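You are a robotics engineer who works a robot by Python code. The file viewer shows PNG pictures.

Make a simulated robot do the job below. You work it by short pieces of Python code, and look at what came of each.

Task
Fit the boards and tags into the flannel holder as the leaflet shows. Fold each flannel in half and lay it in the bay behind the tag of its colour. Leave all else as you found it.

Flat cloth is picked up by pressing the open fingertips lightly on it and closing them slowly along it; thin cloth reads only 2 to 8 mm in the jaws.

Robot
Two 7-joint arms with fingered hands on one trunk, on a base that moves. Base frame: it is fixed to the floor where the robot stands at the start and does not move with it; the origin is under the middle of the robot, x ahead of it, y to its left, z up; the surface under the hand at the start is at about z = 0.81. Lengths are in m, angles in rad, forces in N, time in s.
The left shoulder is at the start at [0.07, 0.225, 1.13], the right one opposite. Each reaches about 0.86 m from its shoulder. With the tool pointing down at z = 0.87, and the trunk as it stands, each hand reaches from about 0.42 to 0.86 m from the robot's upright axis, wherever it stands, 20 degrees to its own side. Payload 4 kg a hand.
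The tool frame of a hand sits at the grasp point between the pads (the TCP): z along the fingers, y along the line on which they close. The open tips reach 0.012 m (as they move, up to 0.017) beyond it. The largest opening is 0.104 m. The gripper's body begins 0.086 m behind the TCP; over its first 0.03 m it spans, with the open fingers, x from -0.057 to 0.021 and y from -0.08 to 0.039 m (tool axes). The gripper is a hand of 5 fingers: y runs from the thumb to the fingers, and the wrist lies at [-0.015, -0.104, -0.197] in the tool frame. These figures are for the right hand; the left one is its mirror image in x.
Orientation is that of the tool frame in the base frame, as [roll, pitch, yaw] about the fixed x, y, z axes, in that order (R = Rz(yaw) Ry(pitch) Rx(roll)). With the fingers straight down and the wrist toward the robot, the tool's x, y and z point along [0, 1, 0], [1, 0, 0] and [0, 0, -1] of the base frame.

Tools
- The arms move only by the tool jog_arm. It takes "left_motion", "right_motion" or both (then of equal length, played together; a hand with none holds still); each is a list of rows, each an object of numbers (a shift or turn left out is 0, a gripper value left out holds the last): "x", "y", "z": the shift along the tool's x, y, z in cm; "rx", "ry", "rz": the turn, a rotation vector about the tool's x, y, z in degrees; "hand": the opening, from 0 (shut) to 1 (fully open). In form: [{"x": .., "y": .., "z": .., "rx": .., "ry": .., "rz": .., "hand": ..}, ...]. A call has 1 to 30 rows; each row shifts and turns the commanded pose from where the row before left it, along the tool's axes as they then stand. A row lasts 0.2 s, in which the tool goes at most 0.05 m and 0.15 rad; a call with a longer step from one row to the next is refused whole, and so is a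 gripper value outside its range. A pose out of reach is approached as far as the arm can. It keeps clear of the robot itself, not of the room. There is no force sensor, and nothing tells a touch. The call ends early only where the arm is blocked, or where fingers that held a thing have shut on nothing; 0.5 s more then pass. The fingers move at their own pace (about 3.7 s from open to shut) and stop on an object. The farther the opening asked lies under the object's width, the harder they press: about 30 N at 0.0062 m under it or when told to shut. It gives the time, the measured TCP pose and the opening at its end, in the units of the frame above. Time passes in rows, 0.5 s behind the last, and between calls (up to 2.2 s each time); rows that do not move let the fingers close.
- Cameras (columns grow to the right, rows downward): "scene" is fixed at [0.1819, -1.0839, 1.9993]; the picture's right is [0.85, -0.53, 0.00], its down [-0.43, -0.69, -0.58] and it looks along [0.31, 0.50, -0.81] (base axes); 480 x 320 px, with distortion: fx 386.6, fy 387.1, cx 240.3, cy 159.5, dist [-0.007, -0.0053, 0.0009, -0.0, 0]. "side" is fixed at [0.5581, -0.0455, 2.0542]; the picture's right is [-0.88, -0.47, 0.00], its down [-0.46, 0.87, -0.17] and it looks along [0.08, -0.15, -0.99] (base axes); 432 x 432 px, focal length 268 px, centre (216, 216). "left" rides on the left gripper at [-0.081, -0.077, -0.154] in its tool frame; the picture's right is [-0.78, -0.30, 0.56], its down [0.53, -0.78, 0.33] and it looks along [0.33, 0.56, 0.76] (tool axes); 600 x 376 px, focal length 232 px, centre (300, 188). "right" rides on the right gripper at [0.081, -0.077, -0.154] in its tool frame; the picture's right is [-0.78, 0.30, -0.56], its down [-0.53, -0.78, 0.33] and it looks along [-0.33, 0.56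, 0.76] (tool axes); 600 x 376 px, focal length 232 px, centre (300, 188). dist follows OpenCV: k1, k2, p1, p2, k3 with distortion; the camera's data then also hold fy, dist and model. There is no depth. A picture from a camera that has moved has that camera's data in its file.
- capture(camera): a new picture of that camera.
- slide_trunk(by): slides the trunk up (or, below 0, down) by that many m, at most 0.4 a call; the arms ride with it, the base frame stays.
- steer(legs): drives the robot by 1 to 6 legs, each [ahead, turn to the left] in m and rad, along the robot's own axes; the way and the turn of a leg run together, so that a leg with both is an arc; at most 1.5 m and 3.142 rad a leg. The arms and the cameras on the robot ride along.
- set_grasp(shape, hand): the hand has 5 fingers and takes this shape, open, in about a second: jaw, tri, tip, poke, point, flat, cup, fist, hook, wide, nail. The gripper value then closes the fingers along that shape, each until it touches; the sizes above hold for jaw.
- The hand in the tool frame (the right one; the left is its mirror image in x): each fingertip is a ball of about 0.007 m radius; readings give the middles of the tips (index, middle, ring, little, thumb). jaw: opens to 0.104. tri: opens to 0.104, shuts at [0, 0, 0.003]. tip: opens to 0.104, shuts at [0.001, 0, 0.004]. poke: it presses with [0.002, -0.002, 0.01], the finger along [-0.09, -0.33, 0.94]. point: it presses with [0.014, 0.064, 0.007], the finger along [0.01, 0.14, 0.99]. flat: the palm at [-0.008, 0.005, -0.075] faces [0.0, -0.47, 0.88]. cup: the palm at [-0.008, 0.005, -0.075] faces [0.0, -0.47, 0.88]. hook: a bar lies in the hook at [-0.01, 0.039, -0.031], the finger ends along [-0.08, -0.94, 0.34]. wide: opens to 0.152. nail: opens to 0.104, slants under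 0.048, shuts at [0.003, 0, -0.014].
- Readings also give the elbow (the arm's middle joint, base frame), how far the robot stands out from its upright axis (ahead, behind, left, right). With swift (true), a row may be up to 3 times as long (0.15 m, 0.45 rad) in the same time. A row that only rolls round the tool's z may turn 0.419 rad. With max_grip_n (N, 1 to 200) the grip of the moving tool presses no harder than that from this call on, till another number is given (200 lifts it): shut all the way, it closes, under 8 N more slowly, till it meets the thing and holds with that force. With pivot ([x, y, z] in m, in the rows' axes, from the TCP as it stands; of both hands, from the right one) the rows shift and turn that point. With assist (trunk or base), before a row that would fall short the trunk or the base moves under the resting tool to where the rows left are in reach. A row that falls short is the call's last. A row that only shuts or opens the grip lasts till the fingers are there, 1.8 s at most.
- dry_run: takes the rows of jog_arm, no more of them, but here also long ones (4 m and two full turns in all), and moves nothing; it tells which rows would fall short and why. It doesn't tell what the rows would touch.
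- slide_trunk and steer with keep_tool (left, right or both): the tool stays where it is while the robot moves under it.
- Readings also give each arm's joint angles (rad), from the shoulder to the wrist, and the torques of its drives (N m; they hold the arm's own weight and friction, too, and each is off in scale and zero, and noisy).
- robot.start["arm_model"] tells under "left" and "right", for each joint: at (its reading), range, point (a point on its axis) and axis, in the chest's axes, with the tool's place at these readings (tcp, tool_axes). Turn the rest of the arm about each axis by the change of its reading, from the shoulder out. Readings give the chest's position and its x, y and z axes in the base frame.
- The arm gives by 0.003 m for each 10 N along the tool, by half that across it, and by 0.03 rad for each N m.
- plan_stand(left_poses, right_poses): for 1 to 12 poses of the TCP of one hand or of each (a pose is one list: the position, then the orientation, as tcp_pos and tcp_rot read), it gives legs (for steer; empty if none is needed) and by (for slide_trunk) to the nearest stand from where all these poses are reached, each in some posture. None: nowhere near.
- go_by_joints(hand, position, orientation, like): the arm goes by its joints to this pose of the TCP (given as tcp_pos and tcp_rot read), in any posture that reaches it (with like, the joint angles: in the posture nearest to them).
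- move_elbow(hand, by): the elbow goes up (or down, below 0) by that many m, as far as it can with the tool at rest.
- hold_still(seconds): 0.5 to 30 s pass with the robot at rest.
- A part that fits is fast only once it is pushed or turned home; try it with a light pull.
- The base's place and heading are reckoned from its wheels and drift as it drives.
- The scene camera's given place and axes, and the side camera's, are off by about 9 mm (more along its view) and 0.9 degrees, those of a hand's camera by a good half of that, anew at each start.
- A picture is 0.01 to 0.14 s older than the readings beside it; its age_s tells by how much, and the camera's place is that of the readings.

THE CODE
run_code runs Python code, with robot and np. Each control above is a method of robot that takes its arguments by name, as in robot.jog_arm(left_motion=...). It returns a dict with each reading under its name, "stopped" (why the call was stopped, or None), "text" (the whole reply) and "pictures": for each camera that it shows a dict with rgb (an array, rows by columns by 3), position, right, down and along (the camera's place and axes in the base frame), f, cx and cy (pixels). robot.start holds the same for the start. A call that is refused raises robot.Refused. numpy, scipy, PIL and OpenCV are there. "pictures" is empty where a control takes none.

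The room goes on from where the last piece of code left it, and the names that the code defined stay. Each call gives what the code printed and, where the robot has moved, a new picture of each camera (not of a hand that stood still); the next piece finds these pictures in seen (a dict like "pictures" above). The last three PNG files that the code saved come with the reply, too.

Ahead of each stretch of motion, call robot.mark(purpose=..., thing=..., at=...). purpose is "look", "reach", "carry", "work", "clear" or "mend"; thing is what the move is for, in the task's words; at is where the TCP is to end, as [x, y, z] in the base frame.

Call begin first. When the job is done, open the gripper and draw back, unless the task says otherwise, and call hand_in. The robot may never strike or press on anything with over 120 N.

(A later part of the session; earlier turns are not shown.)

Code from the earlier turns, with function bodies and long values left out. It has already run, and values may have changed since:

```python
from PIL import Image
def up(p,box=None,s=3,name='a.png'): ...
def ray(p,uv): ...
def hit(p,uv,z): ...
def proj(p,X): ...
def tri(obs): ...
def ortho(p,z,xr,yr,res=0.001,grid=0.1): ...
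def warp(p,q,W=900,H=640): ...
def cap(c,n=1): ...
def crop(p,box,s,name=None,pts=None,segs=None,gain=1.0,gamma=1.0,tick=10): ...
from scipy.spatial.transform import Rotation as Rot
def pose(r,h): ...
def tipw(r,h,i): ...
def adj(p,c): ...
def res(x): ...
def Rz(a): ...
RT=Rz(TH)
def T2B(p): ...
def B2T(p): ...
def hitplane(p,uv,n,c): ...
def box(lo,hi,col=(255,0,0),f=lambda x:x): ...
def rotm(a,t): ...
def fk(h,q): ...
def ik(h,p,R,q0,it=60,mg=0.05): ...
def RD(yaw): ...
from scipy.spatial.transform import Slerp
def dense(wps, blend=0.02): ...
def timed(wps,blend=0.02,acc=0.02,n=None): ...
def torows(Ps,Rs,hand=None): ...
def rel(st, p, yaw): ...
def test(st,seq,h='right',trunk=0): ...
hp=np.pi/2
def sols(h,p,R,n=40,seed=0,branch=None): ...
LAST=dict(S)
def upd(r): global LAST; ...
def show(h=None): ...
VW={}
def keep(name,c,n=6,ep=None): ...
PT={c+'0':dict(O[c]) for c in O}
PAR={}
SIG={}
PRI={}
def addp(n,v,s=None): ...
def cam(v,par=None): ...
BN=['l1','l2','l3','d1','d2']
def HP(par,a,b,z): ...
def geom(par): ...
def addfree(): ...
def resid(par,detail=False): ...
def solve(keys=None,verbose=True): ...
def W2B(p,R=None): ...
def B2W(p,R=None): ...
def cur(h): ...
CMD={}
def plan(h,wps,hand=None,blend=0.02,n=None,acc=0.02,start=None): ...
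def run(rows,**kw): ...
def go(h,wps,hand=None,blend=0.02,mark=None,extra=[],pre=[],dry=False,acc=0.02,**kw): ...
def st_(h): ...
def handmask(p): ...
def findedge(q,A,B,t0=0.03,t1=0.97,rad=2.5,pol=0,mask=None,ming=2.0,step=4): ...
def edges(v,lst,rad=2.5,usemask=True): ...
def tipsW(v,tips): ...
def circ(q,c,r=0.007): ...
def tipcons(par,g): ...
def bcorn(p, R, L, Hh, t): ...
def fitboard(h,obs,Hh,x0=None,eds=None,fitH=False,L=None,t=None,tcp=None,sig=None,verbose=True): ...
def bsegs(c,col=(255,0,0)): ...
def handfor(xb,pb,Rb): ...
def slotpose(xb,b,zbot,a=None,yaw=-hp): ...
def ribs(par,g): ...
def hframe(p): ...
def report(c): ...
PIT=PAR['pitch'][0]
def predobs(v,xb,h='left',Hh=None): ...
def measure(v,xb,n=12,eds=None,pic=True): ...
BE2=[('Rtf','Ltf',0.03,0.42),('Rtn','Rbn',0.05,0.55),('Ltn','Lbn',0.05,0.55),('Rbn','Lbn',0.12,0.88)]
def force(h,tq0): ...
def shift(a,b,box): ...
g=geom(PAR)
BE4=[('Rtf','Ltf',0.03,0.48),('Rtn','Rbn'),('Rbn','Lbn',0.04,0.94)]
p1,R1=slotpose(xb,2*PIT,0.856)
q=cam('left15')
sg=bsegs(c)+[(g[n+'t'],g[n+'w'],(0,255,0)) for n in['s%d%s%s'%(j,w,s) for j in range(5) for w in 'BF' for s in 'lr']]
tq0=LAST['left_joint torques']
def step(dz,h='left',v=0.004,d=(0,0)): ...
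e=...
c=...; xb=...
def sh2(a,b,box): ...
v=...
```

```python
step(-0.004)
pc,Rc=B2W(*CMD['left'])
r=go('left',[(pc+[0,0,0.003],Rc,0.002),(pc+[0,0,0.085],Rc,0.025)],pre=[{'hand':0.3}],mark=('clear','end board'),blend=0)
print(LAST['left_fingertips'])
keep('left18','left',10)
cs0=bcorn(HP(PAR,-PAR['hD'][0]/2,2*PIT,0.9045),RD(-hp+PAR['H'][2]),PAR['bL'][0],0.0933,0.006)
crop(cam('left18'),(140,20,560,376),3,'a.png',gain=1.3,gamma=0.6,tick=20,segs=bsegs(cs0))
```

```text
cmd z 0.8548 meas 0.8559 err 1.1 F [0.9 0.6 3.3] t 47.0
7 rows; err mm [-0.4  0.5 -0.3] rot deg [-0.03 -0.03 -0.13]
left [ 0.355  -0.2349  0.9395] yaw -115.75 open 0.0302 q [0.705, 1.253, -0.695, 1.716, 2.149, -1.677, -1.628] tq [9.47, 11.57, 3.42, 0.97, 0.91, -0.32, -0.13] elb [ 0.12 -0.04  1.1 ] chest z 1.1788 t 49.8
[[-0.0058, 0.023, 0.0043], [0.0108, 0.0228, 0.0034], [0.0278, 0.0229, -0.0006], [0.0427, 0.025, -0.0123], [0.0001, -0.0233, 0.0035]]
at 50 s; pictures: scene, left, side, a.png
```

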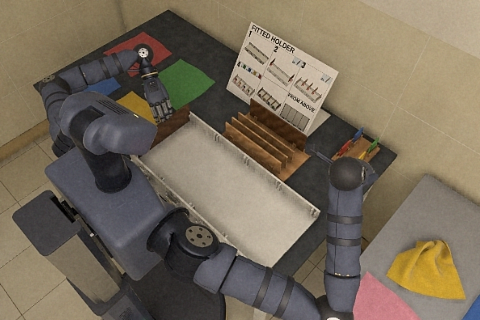

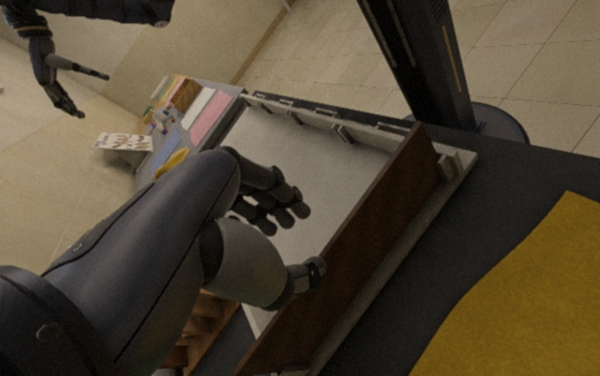

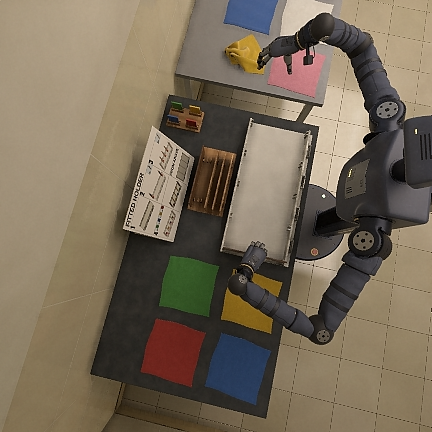

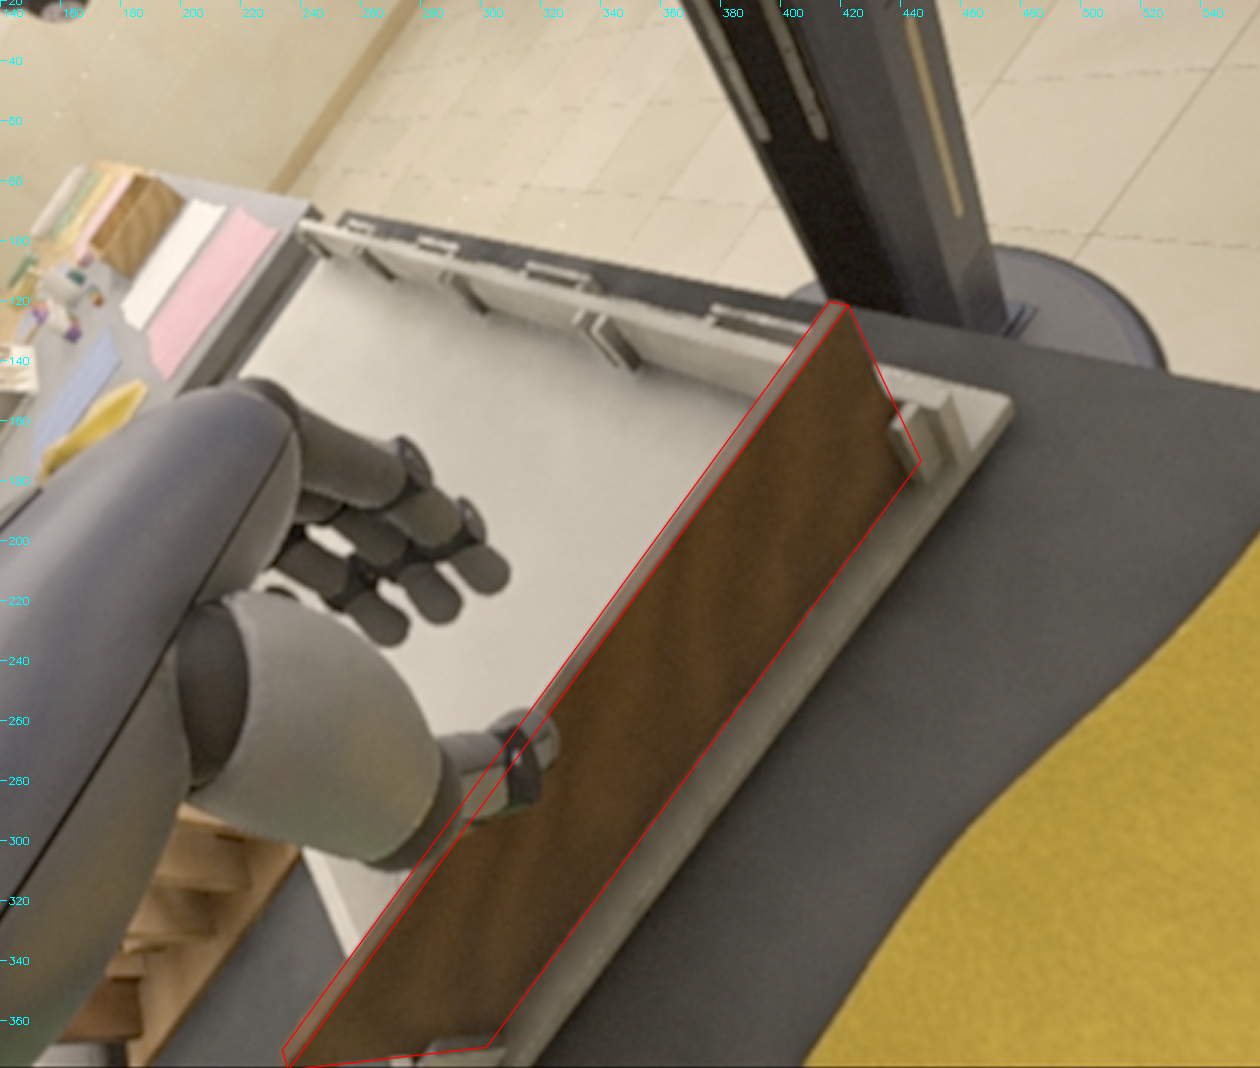

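```python
B=PAR['Bd2'];yw=0.011
robot.mark(purpose='reach',thing='end board',at=list(map(float,W2B([B[0],B[1]-0.001,0.893]))))
upd(robot.set_grasp(shape='tri',hand='left'));print(LAST['left_fingertips'])
r=go('left',[((0.60,-0.46,0.96),-0.45,0.045),((B[0],B[1]-0.001,0.955),yw,0.04),((B[0],B[1]-0.001,0.925),yw,0.015)],hand=0.2,blend=0.03,mark=('reach','end board'))
print(LAST['left_fingertips'])
keep('left19','left',10);g=geom(PAR)
crop(cam('left19'),(150,60,600,376),3,'a.png',gamma=0.5,segs=[(g[b+'L'+k],g[b+'R'+k]) for b in BN for k in 'fn' if b!='d1'],tick=20)
```

```text
[[-0.0089, 0.0565, 0.0031], [0.0085, 0.0581, 0.0035], [0.0252, -0.0078, -0.053], [0.037, -0.0091, -0.0569], [-0.0001, -0.0589, 0.0024]]
19 rows; err mm [0.2 1.6 0.1] rot deg [-0.11 -0.09 -0.06]
left [ 0.6872 -0.5263  0.9251] yaw 0.57 open 0.019 q [1.227, 0.155, -1.107, 1.077, 0.611, -1.286, 0.819] tq [19.92, 1.36, 2.51, 2.74, -0.35, 0.42, -0.17] elb [ 0.35 -0.31  1.08] chest z 1.1804 t 55.7
[[-0.0094, 0.0166, 0.0047], [0.0082, 0.0169, 0.0042], [0.025, -0.0074, -0.0557], [0.0361, -0.0083, -0.0614], [0.0002, -0.0183, 0.0026]]
at 56 s; pictures: scene, left, side, a.png
```

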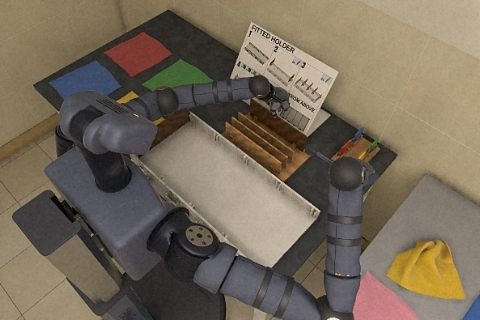

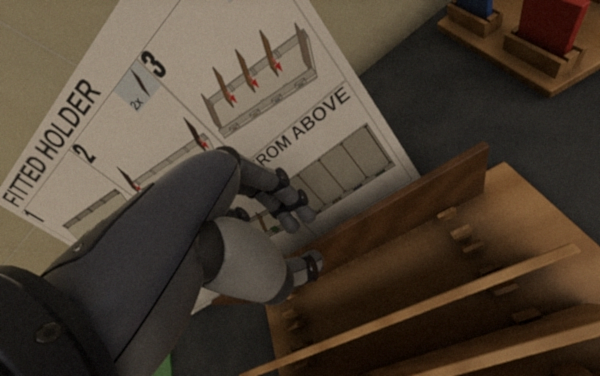

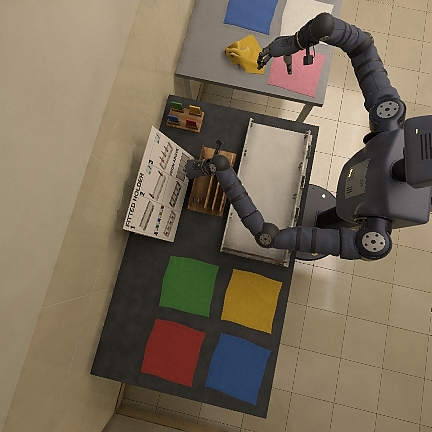

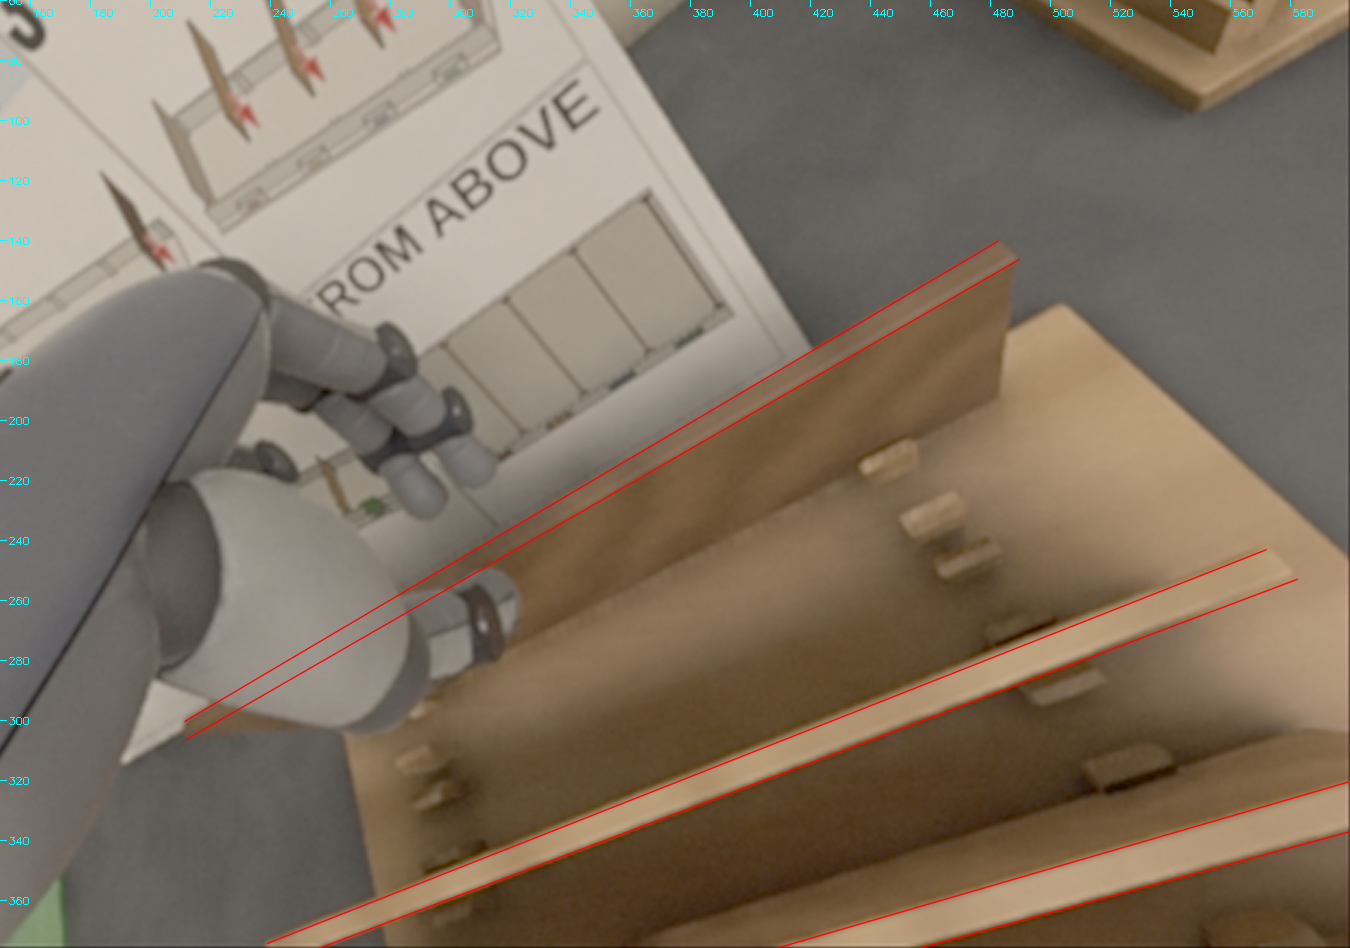

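```python
def gripboard(u,v,ztop,yw,name,F=18,depth=0.010,lift=0.095,du=0):
    r=go('left',[((u+du,v,ztop-depth),yw,0.012)],mark=('reach',name),extra=([{'y':-du*100,'hand':0.0}] if du else [])+[{'hand':0.0},{}],max_grip_n=F)
    if du: CMD['left']=W2B((u,v,ztop-depth),RD(yw))
    print(LAST['left_fingertips'])
    if LAST['left_opening']>0.009: return
    r=go('left',[((u,v,ztop-depth+0.02),yw,0.012),((u,v,ztop-depth+lift),yw,0.03)],mark=('carry',name),blend=0)
    print(LAST['left_fingertips'])
gripboard(B[0],B[1]-0.0005,0.9031,yw,'end board')
keep('left20','left',10)
xb=np.r_[0.0,0,-0.010,0,0,0,0.0933]
crop(cam('left20'),(150,60,600,376),3,'a.png',gamma=0.5,segs=bsegs(predobs('',xb)),tick=20)
```

```text
5 rows; err mm [ 0.2  1.3 -0.1] rot deg [-0.11 -0.09 -0.06]
left [ 0.6873 -0.5261  0.893 ] yaw 0.57 open 0.0006 q [1.18, 0.148, -1.119, 1.051, 0.578, -1.229, 0.827] tq [19.67, 1.32, 2.66, 3.51, -0.46, 0.4, -0.12] elb [ 0.35 -0.31  1.06] chest z 1.1804 t 57.8
[[-0.0091, 0.0071, 0.0041], [0.0083, 0.0066, 0.0042], [0.0246, -0.0073, -0.0601], [0.0361, -0.008, -0.0651], [-0.0004, -0.0082, 0.0027]]
6 rows; err mm [-0.   1.2  0.2] rot deg [-0.11 -0.09 -0.06]
left [ 0.687  -0.5263  0.9883] yaw 0.57 open 0.0 q [1.326, 0.155, -1.075, 1.1, 0.67, -1.388, 0.792] tq [19.85, 1.08, 2.72, 3.11, -0.52, 0.37, -0.07] elb [ 0.36 -0.31  1.11] chest z 1.1793 t 59.5
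[[-0.0077, 0.0065, 0.0039], [0.0083, 0.0066, 0.0042], [0.0252, -0.0047, -0.0645], [0.0367, -0.0048, -0.0697], [-0.0004, -0.0082, 0.0027]]
at 59 s; pictures: scene, left, side, a.png
```

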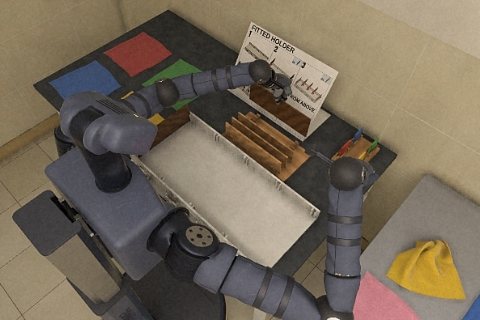

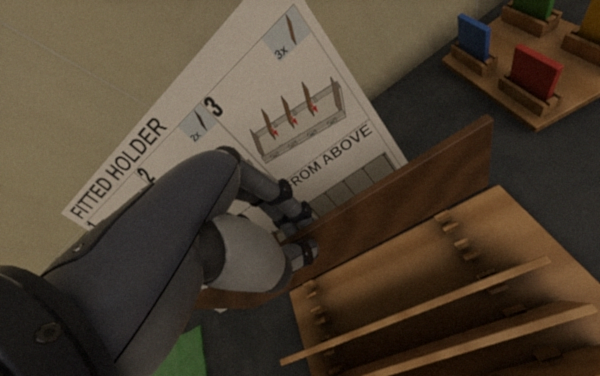

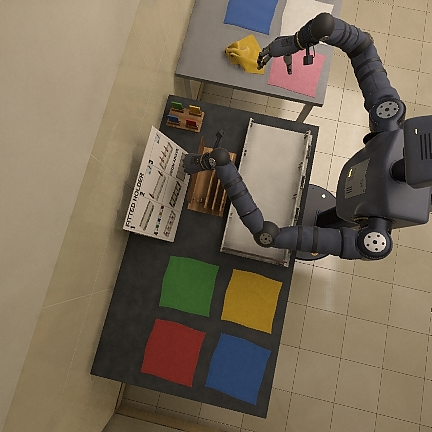

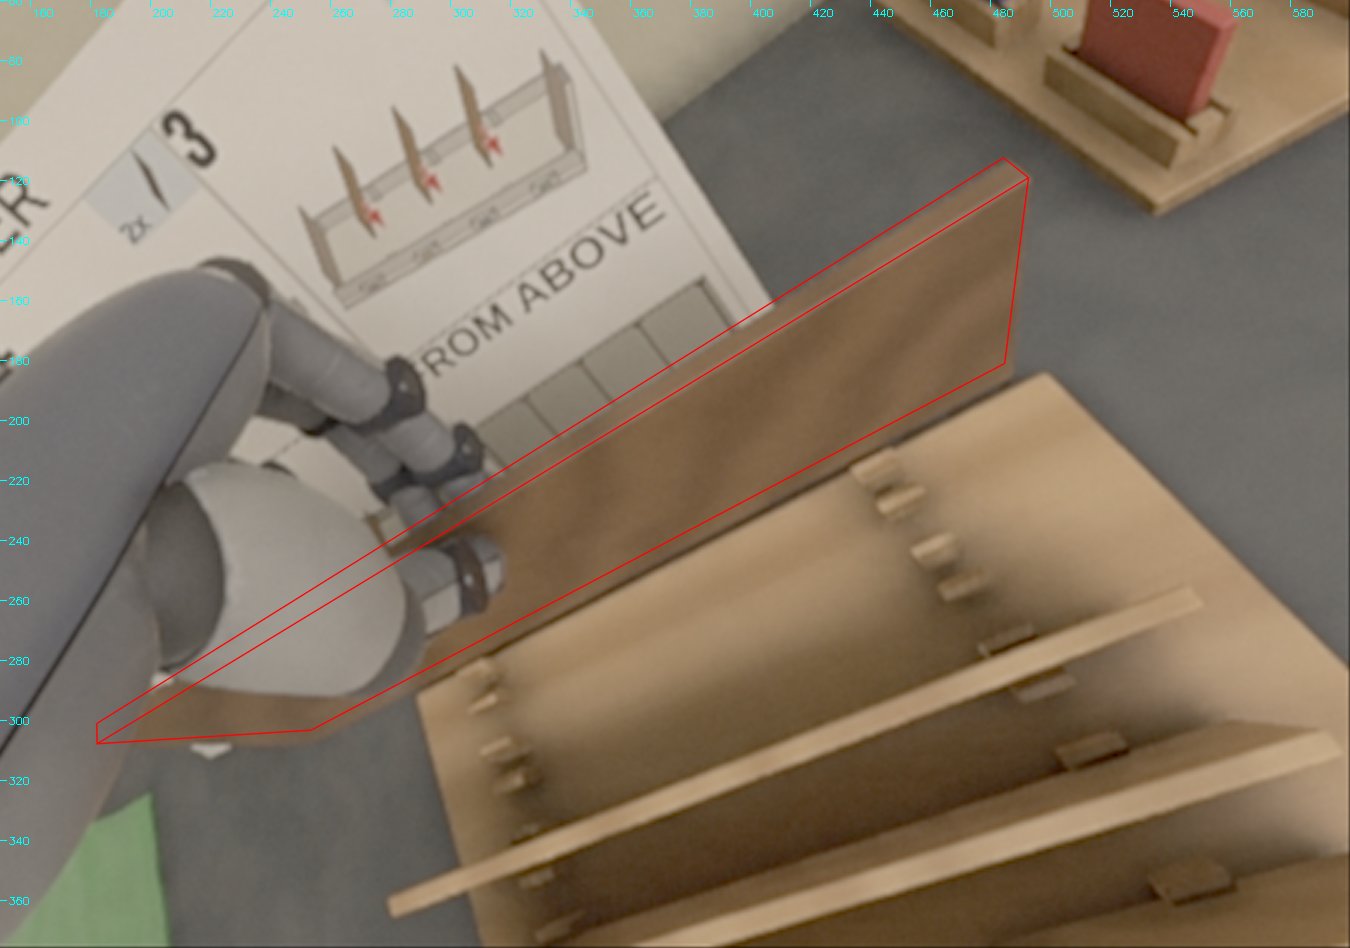

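```python
def rebase(h,d):
    p,R=B2W(*CMD[h]);CMD[h]=W2B(p+np.array(d),R)
rebase('left',(0,0.0012,0))
BE=[('Rtf','Ltf',0.03,0.42),('Rtn','Rbn'),('Ltn','Lbn',0.1,0.9),('Rbn','Lbn',0.04,0.94)]
xb,c=fitboard('left',{'left20':dict(Rtn=(493,119),Rtf=(485.5,113.5),Rbn=(488,184.5),Ltn=(182,308),Lbn=(254,308))},0.0933,x0=xb[:6])
def carry(xb,b,zb=0.862,name='end board',f=0.6,zmid=None):
    p1,R1=slotpose(xb,b,zb);p0,R0=cur('left')
    Rm=Slerp([0,1],Rot.from_matrix([R0,R1]))(f).as_matrix();pm=p0+f*(p1-p0);pm[2]=zmid or p0[2]
    return go('left',[(pm,Rm,0.04),(p1+[0,0,0.012],R1,0.04),(p1,R1,0.012)],mark=('carry',name),blend=0.03,acc=0.012)
r=carry(xb,-2*PIT)
if r:
    xb,c=measure('left21',xb)
    keep('right21','right',8)
    crop(cam('right21'),(0,150,260,376),4,'b.png',gamma=0.8,segs=bsegs(c))
```

```text
pos mm [-1.2  0.  -9.1] rot deg [ 2.71  0.67 -0.37] H 0.0933 sd [1.  0.6 0.9] [0.49 0.51 0.28] res [ 0.5  0.2 -0.5 -0.7 -0.2  0.7  0.2  0.3 -0.1 -0.4]
17 rows; err mm [ 0.4 -1.2 -0. ] rot deg [-0.19 -0.09  0.03]
left [ 0.3635 -0.8621  0.9462] yaw -89.75 open 0.0002 q [1.414, -0.236, -1.538, 1.337, 1.429, -0.906, -0.021] tq [14.69, 0.55, 4.82, 1.29, -0.02, 0.83, -0.11] elb [ 0.35 -0.44  1.13] chest z 1.1801 t 63.2
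miss left21 ('Rtn', 'Rbn')
pos mm [ -1.6   0.2 -10.1] rot deg [ 2.8   1.46 -1.4 ] H 0.0933 sd [2.6 0.5 1. ] [0.19 0.61 0.25] res [ 0.1 -0.  -0.3  0.3  0.   0.1]
Rb [-0.2757 -0.3156  0.8609]; Lb [-0.0011 -0.3104  0.865 ]; Rt [-0.2771 -0.3155  0.9542]; Lt [-0.0024 -0.3103  0.9583]; 
D [0.2794] pitch [0.1558] zw [0.851] zf [0.8112]
at 63 s; pictures: scene, left, side, a.png, b.png
```

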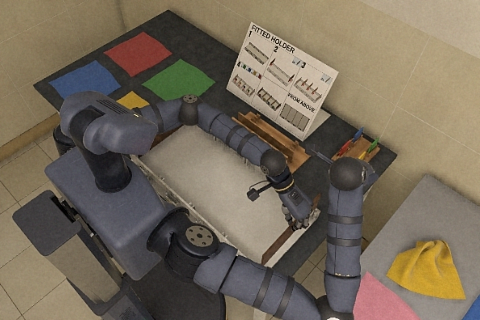

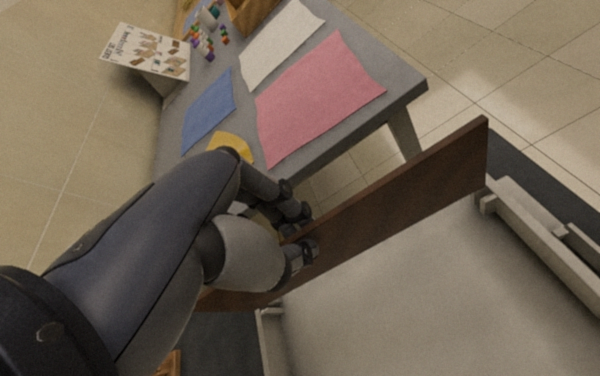

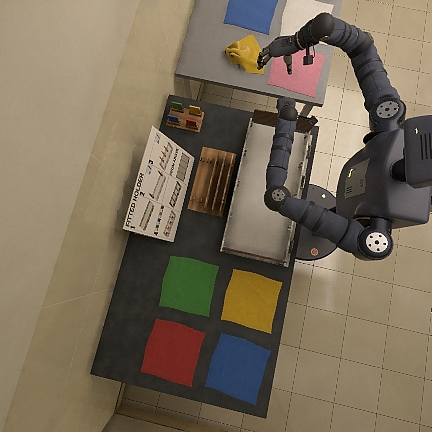

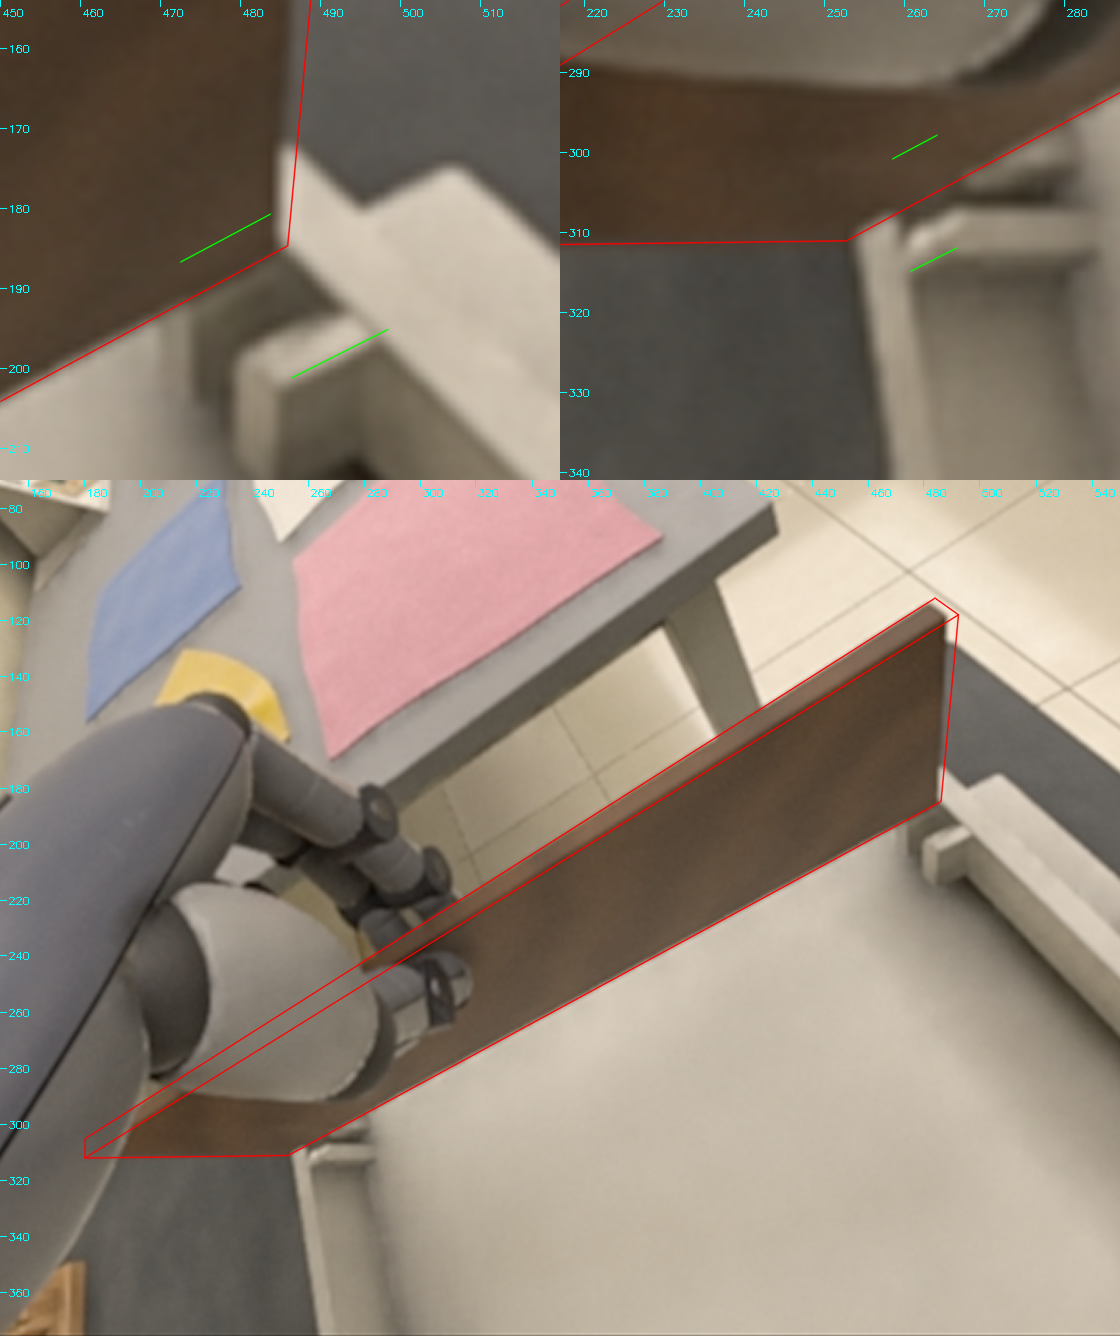

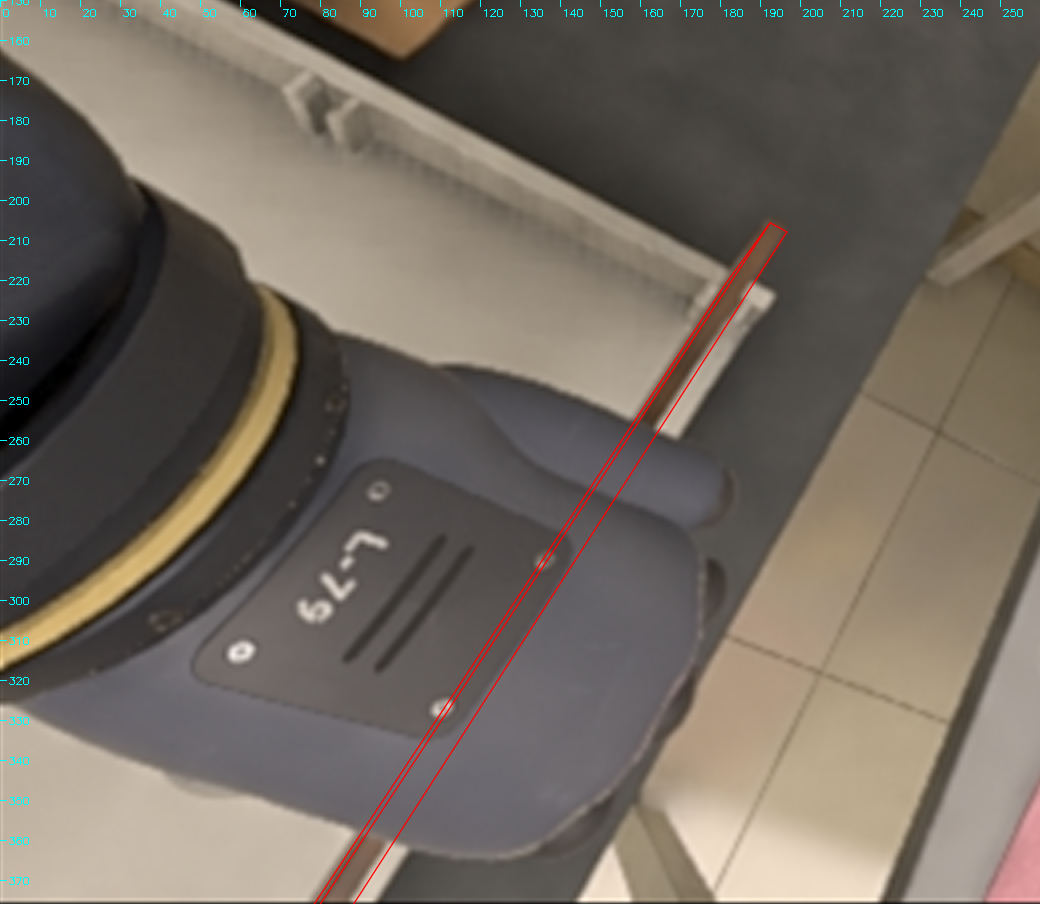

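```python
_cam0=cam
def cam(v,par=None):
    par=par or PAR;q=_cam0(v,par)
    if isinstance(v,str) and 'v_'+v in par:
        d=par['v_'+v];R=Rot.from_rotvec(d[3:]).as_matrix();c0=q['position']+0.19*q['along']
        q['position']=c0+R@(q['position']-c0)+d[:3]
        for k in('right','down','along'): q[k]=R@q[k]
    return q
def tcpv(v):
    p=VW[v];e=PAR.get('e%d'%p['ep'],np.zeros(3));M=Rz(e[2])@RT.T;P_,R_=M@p['tcp'][0]+[e[0],e[1],0],M@p['tcp'][1]
    if 'v_'+v in PAR:
        q=_cam0(v);d=PAR['v_'+v];R=Rot.from_rotvec(d[3:]).as_matrix();c0=q['position']+0.19*q['along'];P_=c0+R@(P_-c0)+d[:3];R_=R@R_
    return P_,R_
def local(v,verbose=True):
    if 'v_'+v not in PAR: addp('v_'+v,np.zeros(6),[0.001]*3+[0.002]*3)
    solve(['v_'+v],verbose=False)
    if verbose: print('local',(PAR['v_'+v]*1000).round(1),resid(PAR,True).get(v))
PT['left21']=dict(s4FlT=(485,202.5),s4FlW=(496.5,196),hFR=(506.5,174),s4BlW=(260.3,313.3),s4BlT=(267,310))
edges('left21',[('hWiL','hWiR',0.78,0.94),('hBL','hBR',0.84,0.96),('hBiL','hBiR',0.84,0.95),('hFL','hFR',0.9,0.99),('s4FlT','s4Flb',0.1,0.9),('s4BlT','s4Blb',0.1,0.9)],rad=2.5)
local('left21')
xb,c=fitboard('left',{'left21':dict(Rtn=(488.2,119.5),Rtf=(482.5,114),Rbn=(484.5,185))},0.0933,x0=xb[:6],eds={'left21':BE},tcp=tcpv('left21'),sig=[0.004,0.0005,0.002,0.1,0.1,0.1]);report(c)
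def slotpic(v,c,name='a.png'):
    q=cam(v);g=geom(PAR);ns=['s%d%s%s'%(j,w,s) for j in range(5) for w in 'BF' for s in 'lr']
    sg=bsegs(c)+[(g[n+'T'],g[n+'W'],(0,255,0)) for n in ns]+[(g[n+'T'],g[n+'b'],(0,255,0)) for n in ns]+[(g['hWiL'],g['hWiR'],(0,255,255)),(g['hBiL'],g['hBiR'],(0,255,255))]
    a=proj(q,c['Rbn']);b=proj(q,c['Lbn'])
    i1=np.hstack([crop(q,(int(z[0])-35,int(z[1])-25,int(z[0])+35,int(z[1])+35),8,gain=1.3,gamma=0.8,segs=sg) for z in(a,b)])
    i2=crop(q,(150,70,550,376),2.8,gain=1.3,gamma=0.7,segs=bsegs(c),tick=20)
    Image.fromarray(np.vstack([i1,i2])).save(name)
slotpic('left21',c)
```

```text
left21 missed [('s4FlT', 's4Flb'), ('s4BlT', 's4Blb')]
local [-0.6  1.7  0.4  0.2  2.9 -0.1] {'s4BlW': [-0.1, 1.6], 's4BlT': [-1.0, 1.9]}
pos mm [ 0.4  0.4 -9.5] rot deg [ 2.82  0.98 -1.25] H 0.0933 sd [0.6 0.3 0.7] [0.18 0.31 0.15] res [ 0.5  0.5 -2.7 -0.1  0.1  0.5 -0.5  0.1  0.7 -0.3 -0.7  0.7  0.1  0.1]
Rb [-0.2753 -0.3136  0.8622]; Lb [-0.0006 -0.3093  0.8632]; Rt [-0.2756 -0.3135  0.9555]; Lt [-0.0009 -0.3092  0.9565]; 
D [0.2794] pitch [0.1558] zw [0.851] zf [0.8112]
at 63 s; pictures: a.png
```

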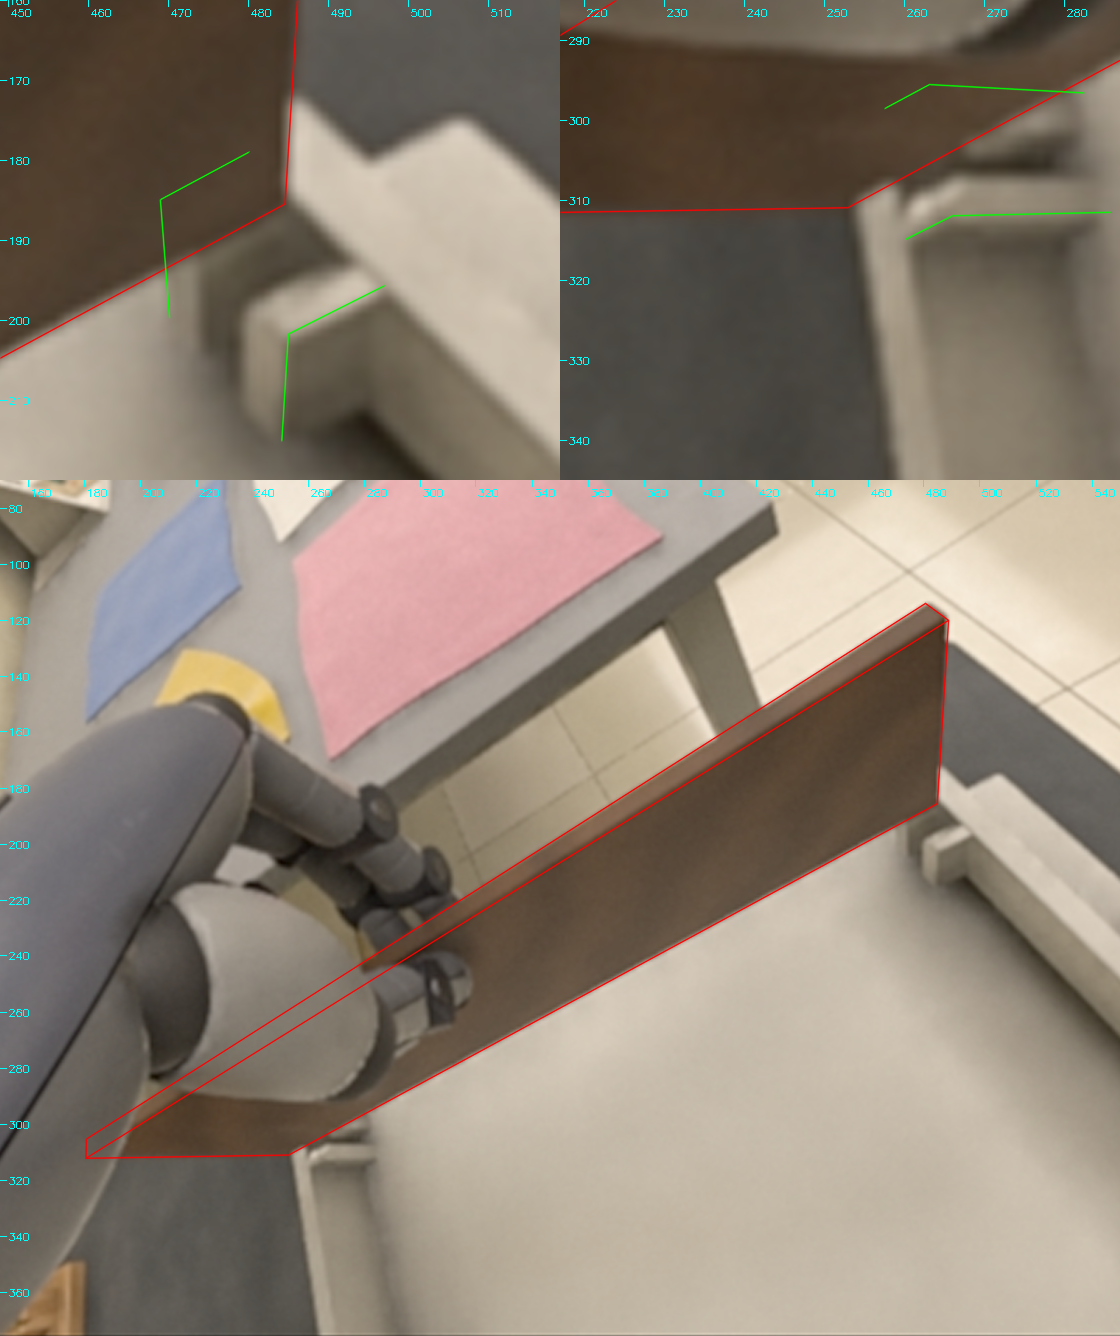

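```python
def corrected(h,v,x,pb,Rb):
    "hand command that brings the held part (in-hand pose x, seen in view v) to pb,Rb"
    P_,R_=tcpv(v);pm=P_+R_@x[:3];Rm=R_@Rot.from_rotvec(x[3:6]).as_matrix()
    D=Rb@Rm.T;pc,Rc=B2W(*CMD[h]);return np.array(pb)+D@(P_-pm)+(pc-P_)*0+(pc-tcpraw(v)[0])*0+(tcpraw(v)[0]-P_)+(pc-tcpraw(v)[0]),D@Rc
def tcpraw(v):
    p=VW[v];e=PAR.get('e%d'%p['ep'],np.zeros(3));M=Rz(e[2])@RT.T;return M@p['tcp'][0]+[e[0],e[1],0],M@p['tcp'][1]
def errz(h): return (cur(h)[0][2]-B2W(CMD[h][0])[2])*1000
def insert(v,x,b,name):
    global tq0
    tq0=LAST['left_joint torques'];e0=errz('left')
    f=lambda zb:corrected('left',v,x,HP(PAR,-PAR['hD'][0]/2,b,zb+x[6]),RD(-hp+PAR['H'][2]))
    (p1,R1),(p2,_),(p3,_)=f(0.855),f(0.843),f(0.8112-0.005)
    go('left',[(p1,R1,0.005),(p2,R1,0.005)],mark=('work',name),blend=0.002)
    e=errz('left')-e0;print('give',e,force('left',tq0))
    if e>1.6: print('CAUGHT');return False
    go('left',[(p3+[0,0,0.01],R1,0.01),(p3,R1,0.004)],mark=('work',name),blend=0)
    print('give',errz('left')-e0,force('left',tq0));return True
ok=insert('left21',xb,-2*PIT,'end board')
keep('left22','left',12);PAR['v_left22']=PAR['v_left21'].copy();PRI['v_left22']=np.zeros(6);SIG['v_left22']=SIG['v_left21']
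xb2,c=fitboard('left',{},0.0933,x0=xb[:6],eds={'left22':BE2},tcp=tcpv('left22'),sig=[0.004,0.0005,0.002,0.1,0.1,0.1]);report(c);slotpic('left22',c)
```

```text
4 rows; err mm [ 0.8 -0.8 -0.5] rot deg [ 0.03 -0.07  0.02]
left [ 0.3624 -0.8618  0.926 ] yaw -90.66 open 0.0004 q [1.375, -0.239, -1.557, 1.318, 1.424, -0.89, -0.058] tq [15.12, -0.48, 4.8, 1.19, 0.07, 0.78, -0.13] elb [ 0.35 -0.44  1.12] chest z 1.1801 t 64.3
give -0.4603055772528508 [ 0.5  0.5 -0.3]
6 rows; err mm [ 0.8 -0.7  4.5] rot deg [-0.25 -0.06  0.14]
left [ 0.3625 -0.8617  0.8942] yaw -90.54 open 0.0008 q [1.314, -0.241, -1.593, 1.292, 1.386, -0.846, -0.08] tq [12.13, -1.17, 1.22, 0.94, 0.11, -0.27, -0.19] elb [ 0.35 -0.44  1.1 ] chest z 1.1803 t 65.8
give 4.539694422747154 [2.5 1.4 8.3]
pos mm [  0.5   0.4 -10.6] rot deg [ 3.14  0.88 -1.02] H 0.0933 sd [0.8 0.4 0.9] [0.22 0.46 0.23] res [-0.4  0.7  0.   0.   0.  -0.2  0.4 -0.7]
Rb [-0.2767 -0.3102  0.8121]; Lb [-0.002  -0.3108  0.8116]; Rt [-0.2765 -0.3107  0.9054]; Lt [-0.0018 -0.3113  0.9049]; 
D [0.2794] pitch [0.1558] zw [0.851] zf [0.8112]
at 66 s; pictures: scene, left, side, a.png
```

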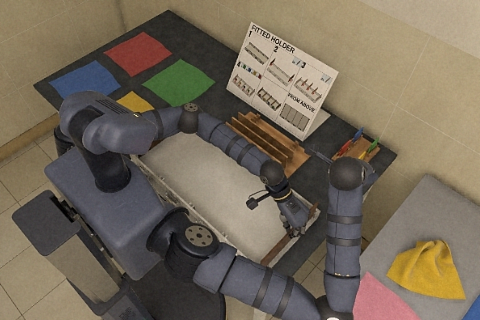

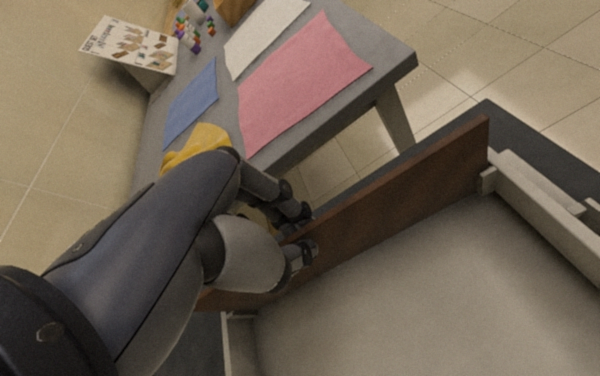

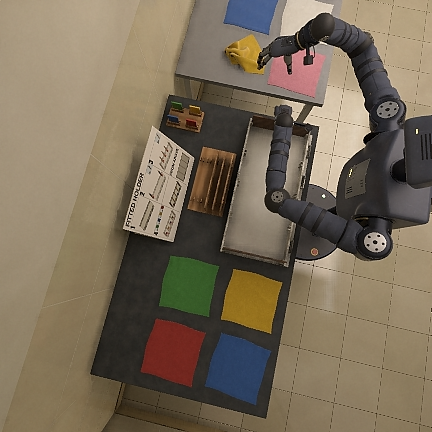

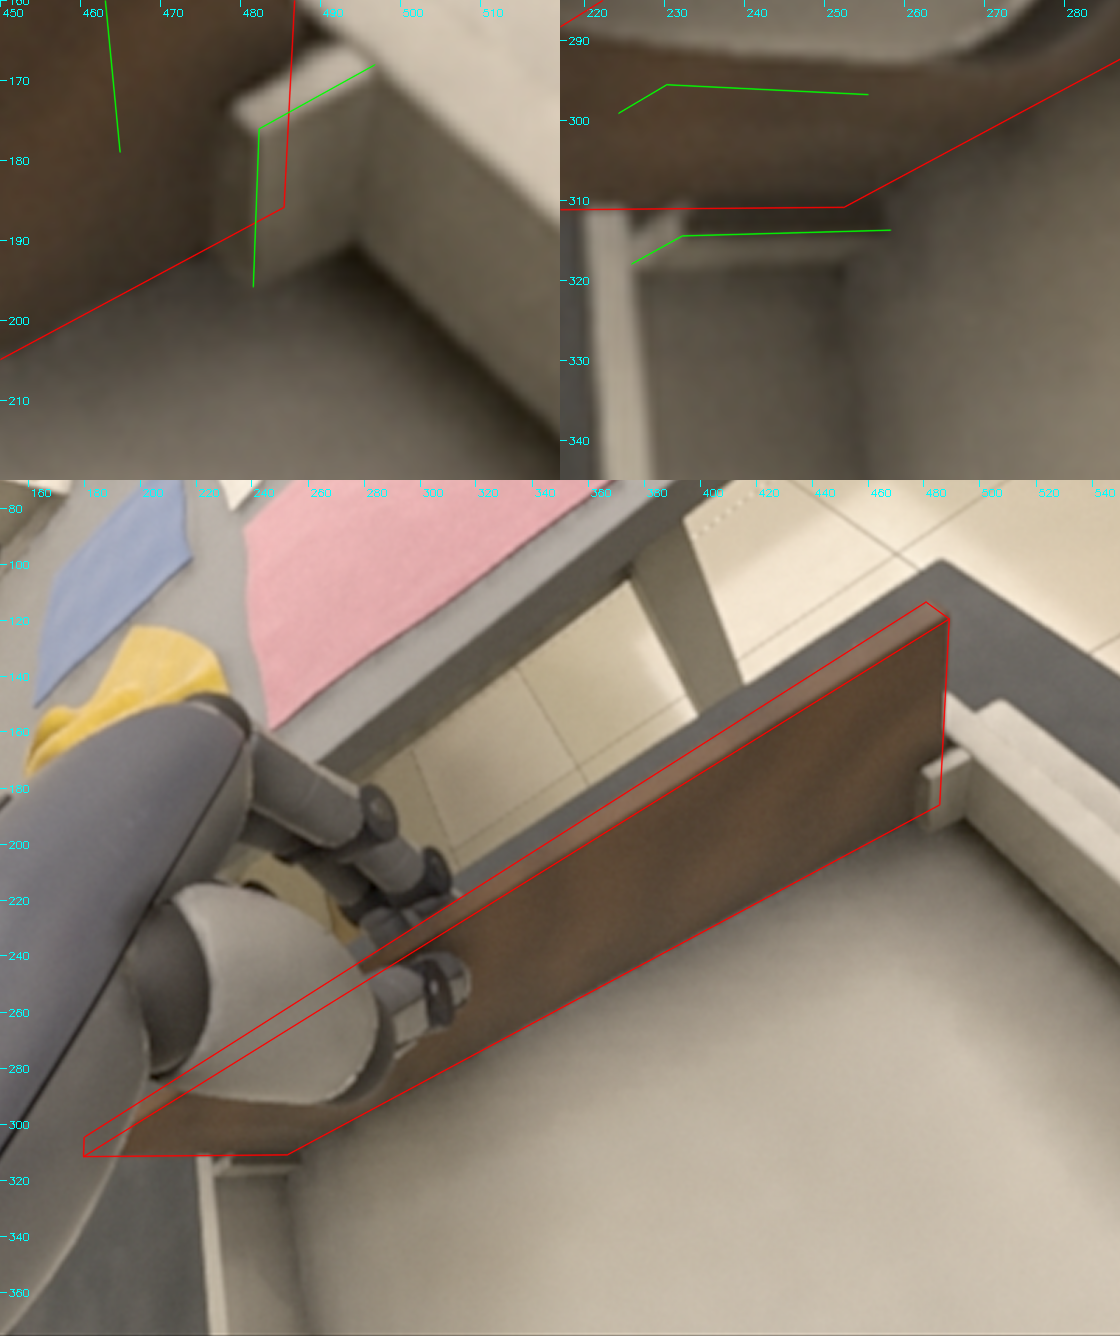

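```python
def release(name,h='left',op=0.17,ease=0.003):
    pc,Rc=B2W(*CMD[h]);robot.mark(purpose='clear',thing=name,at=list(map(float,W2B(pc+[0,0,0.05]))))
    d=Rc.T@np.array([0,0,ease])*100
    CMD[h]=W2B(pc+[0,0,ease],Rc)
    return [{'x':d[0],'y':d[1],'z':d[2],'hand':op},{},{}]
def nextboard(bn,prevname,zclear):
    B=PAR['B'+bn];yw=0.0105;u,v=B[0],B[1]-0.0005;zt=PAR['bzl'][0];du=0.002 if bn!='l1' else 0
    pre=release(prevname,op=0.16)
    pc,Rc=B2W(*CMD['left'])
    run({'left':pre+plan('left',[(pc+[0,0,zclear],Rc,0.02)])[0]});CMD['left']=W2B(pc+[0,0,zclear],Rc)
    print('released',LAST['left_opening']);keep('rel_'+bn,'left',6)
    r=go('left',[((u+du,v,0.945),yw,0.045),((u+du,v,zt+0.02),yw,0.02),((u+du,v,zt-0.007),yw,0.01)],mark=('reach','divider'),blend=0.02)
    if r is None: return
    if abs(errz('left'))>1.8: print('blocked?');return
    keep('pre_'+bn,'left',6)
    r=go('left',[((u,v,zt-0.007),yw,0.003)],hand=0.0,mark=('reach','divider'),extra=[{'hand':0.0},{}],max_grip_n=18)
    print(LAST['left_fingertips'])
    r=go('left',[((u,v,zt+0.013),yw,0.012),((u,v,zt-0.007+0.085),yw,0.03)],mark=('carry','divider'),blend=0)
    print(LAST['left_fingertips'])
    keep('up_'+bn,'left',10)
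nextboard('l3','end board',0.05)
HL=0.0933-0.0243
xb=np.r_[0.0,0,-0.007,0.04,0.01,-0.01,HL]
crop(cam('up_l3'),(150,60,600,376),3,'a.png',gamma=0.5,segs=bsegs(predobs('',xb)),tick=20)
crop(VW['rel_l3'],(150,60,600,376),2,'b.png',gamma=0.6,tick=20)
```

```text
released 0.0167
18 rows; err mm [ 0.4  0.2 -0.4] rot deg [-0.    0.09  0.14]
left [ 0.62   -0.5277  0.8714] yaw 0.74 open 0.0167 q [1.381, 0.326, -1.632, 1.396, 0.796, -1.161, 1.26] tq [18.14, 2.32, 3.94, 0.88, -0.63, 0.11, -0.1] elb [ 0.35 -0.25  1.12] chest z 1.1799 t 71.6
3 rows; err mm [ 0.1  0.1 -0.6] rot deg [-0.    0.09  0.14]
left [ 0.6177 -0.5278  0.8712] yaw 0.74 open 0.0023 q [1.379, 0.33, -1.632, 1.407, 0.792, -1.166, 1.265] tq [18.08, 1.61, 4.16, 0.37, -0.65, 0.14, -0.09] elb [ 0.35 -0.25  1.12] chest z 1.1798 t 72.7
[[-0.0089, 0.0057, 0.0036], [0.0094, 0.0056, 0.0045], [0.0245, -0.0079, -0.057], [0.0361, -0.008, -0.0634], [-0.0001, -0.0102, 0.0022]]
5 rows; err mm [ 0.4 -0.   0.8] rot deg [-0.    0.09  0.03]
left [ 0.618  -0.528   0.9576] yaw 0.63 open 0.0009 q [1.511, 0.349, -1.56, 1.464, 0.92, -1.286, 1.203] tq [18.6, 1.62, 4.46, -0.09, -0.58, 0.12, -0.18] elb [ 0.35 -0.25  1.16] chest z 1.1797 t 74.1
[[-0.0093, 0.005, 0.0039], [0.0074, 0.0067, 0.0038], [0.0257, -0.0055, -0.0665], [0.0369, -0.006, -0.0693], [-0.0001, -0.0102, 0.0022]]
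at 74 s; pictures: scene, left, side, a.png, b.png
```

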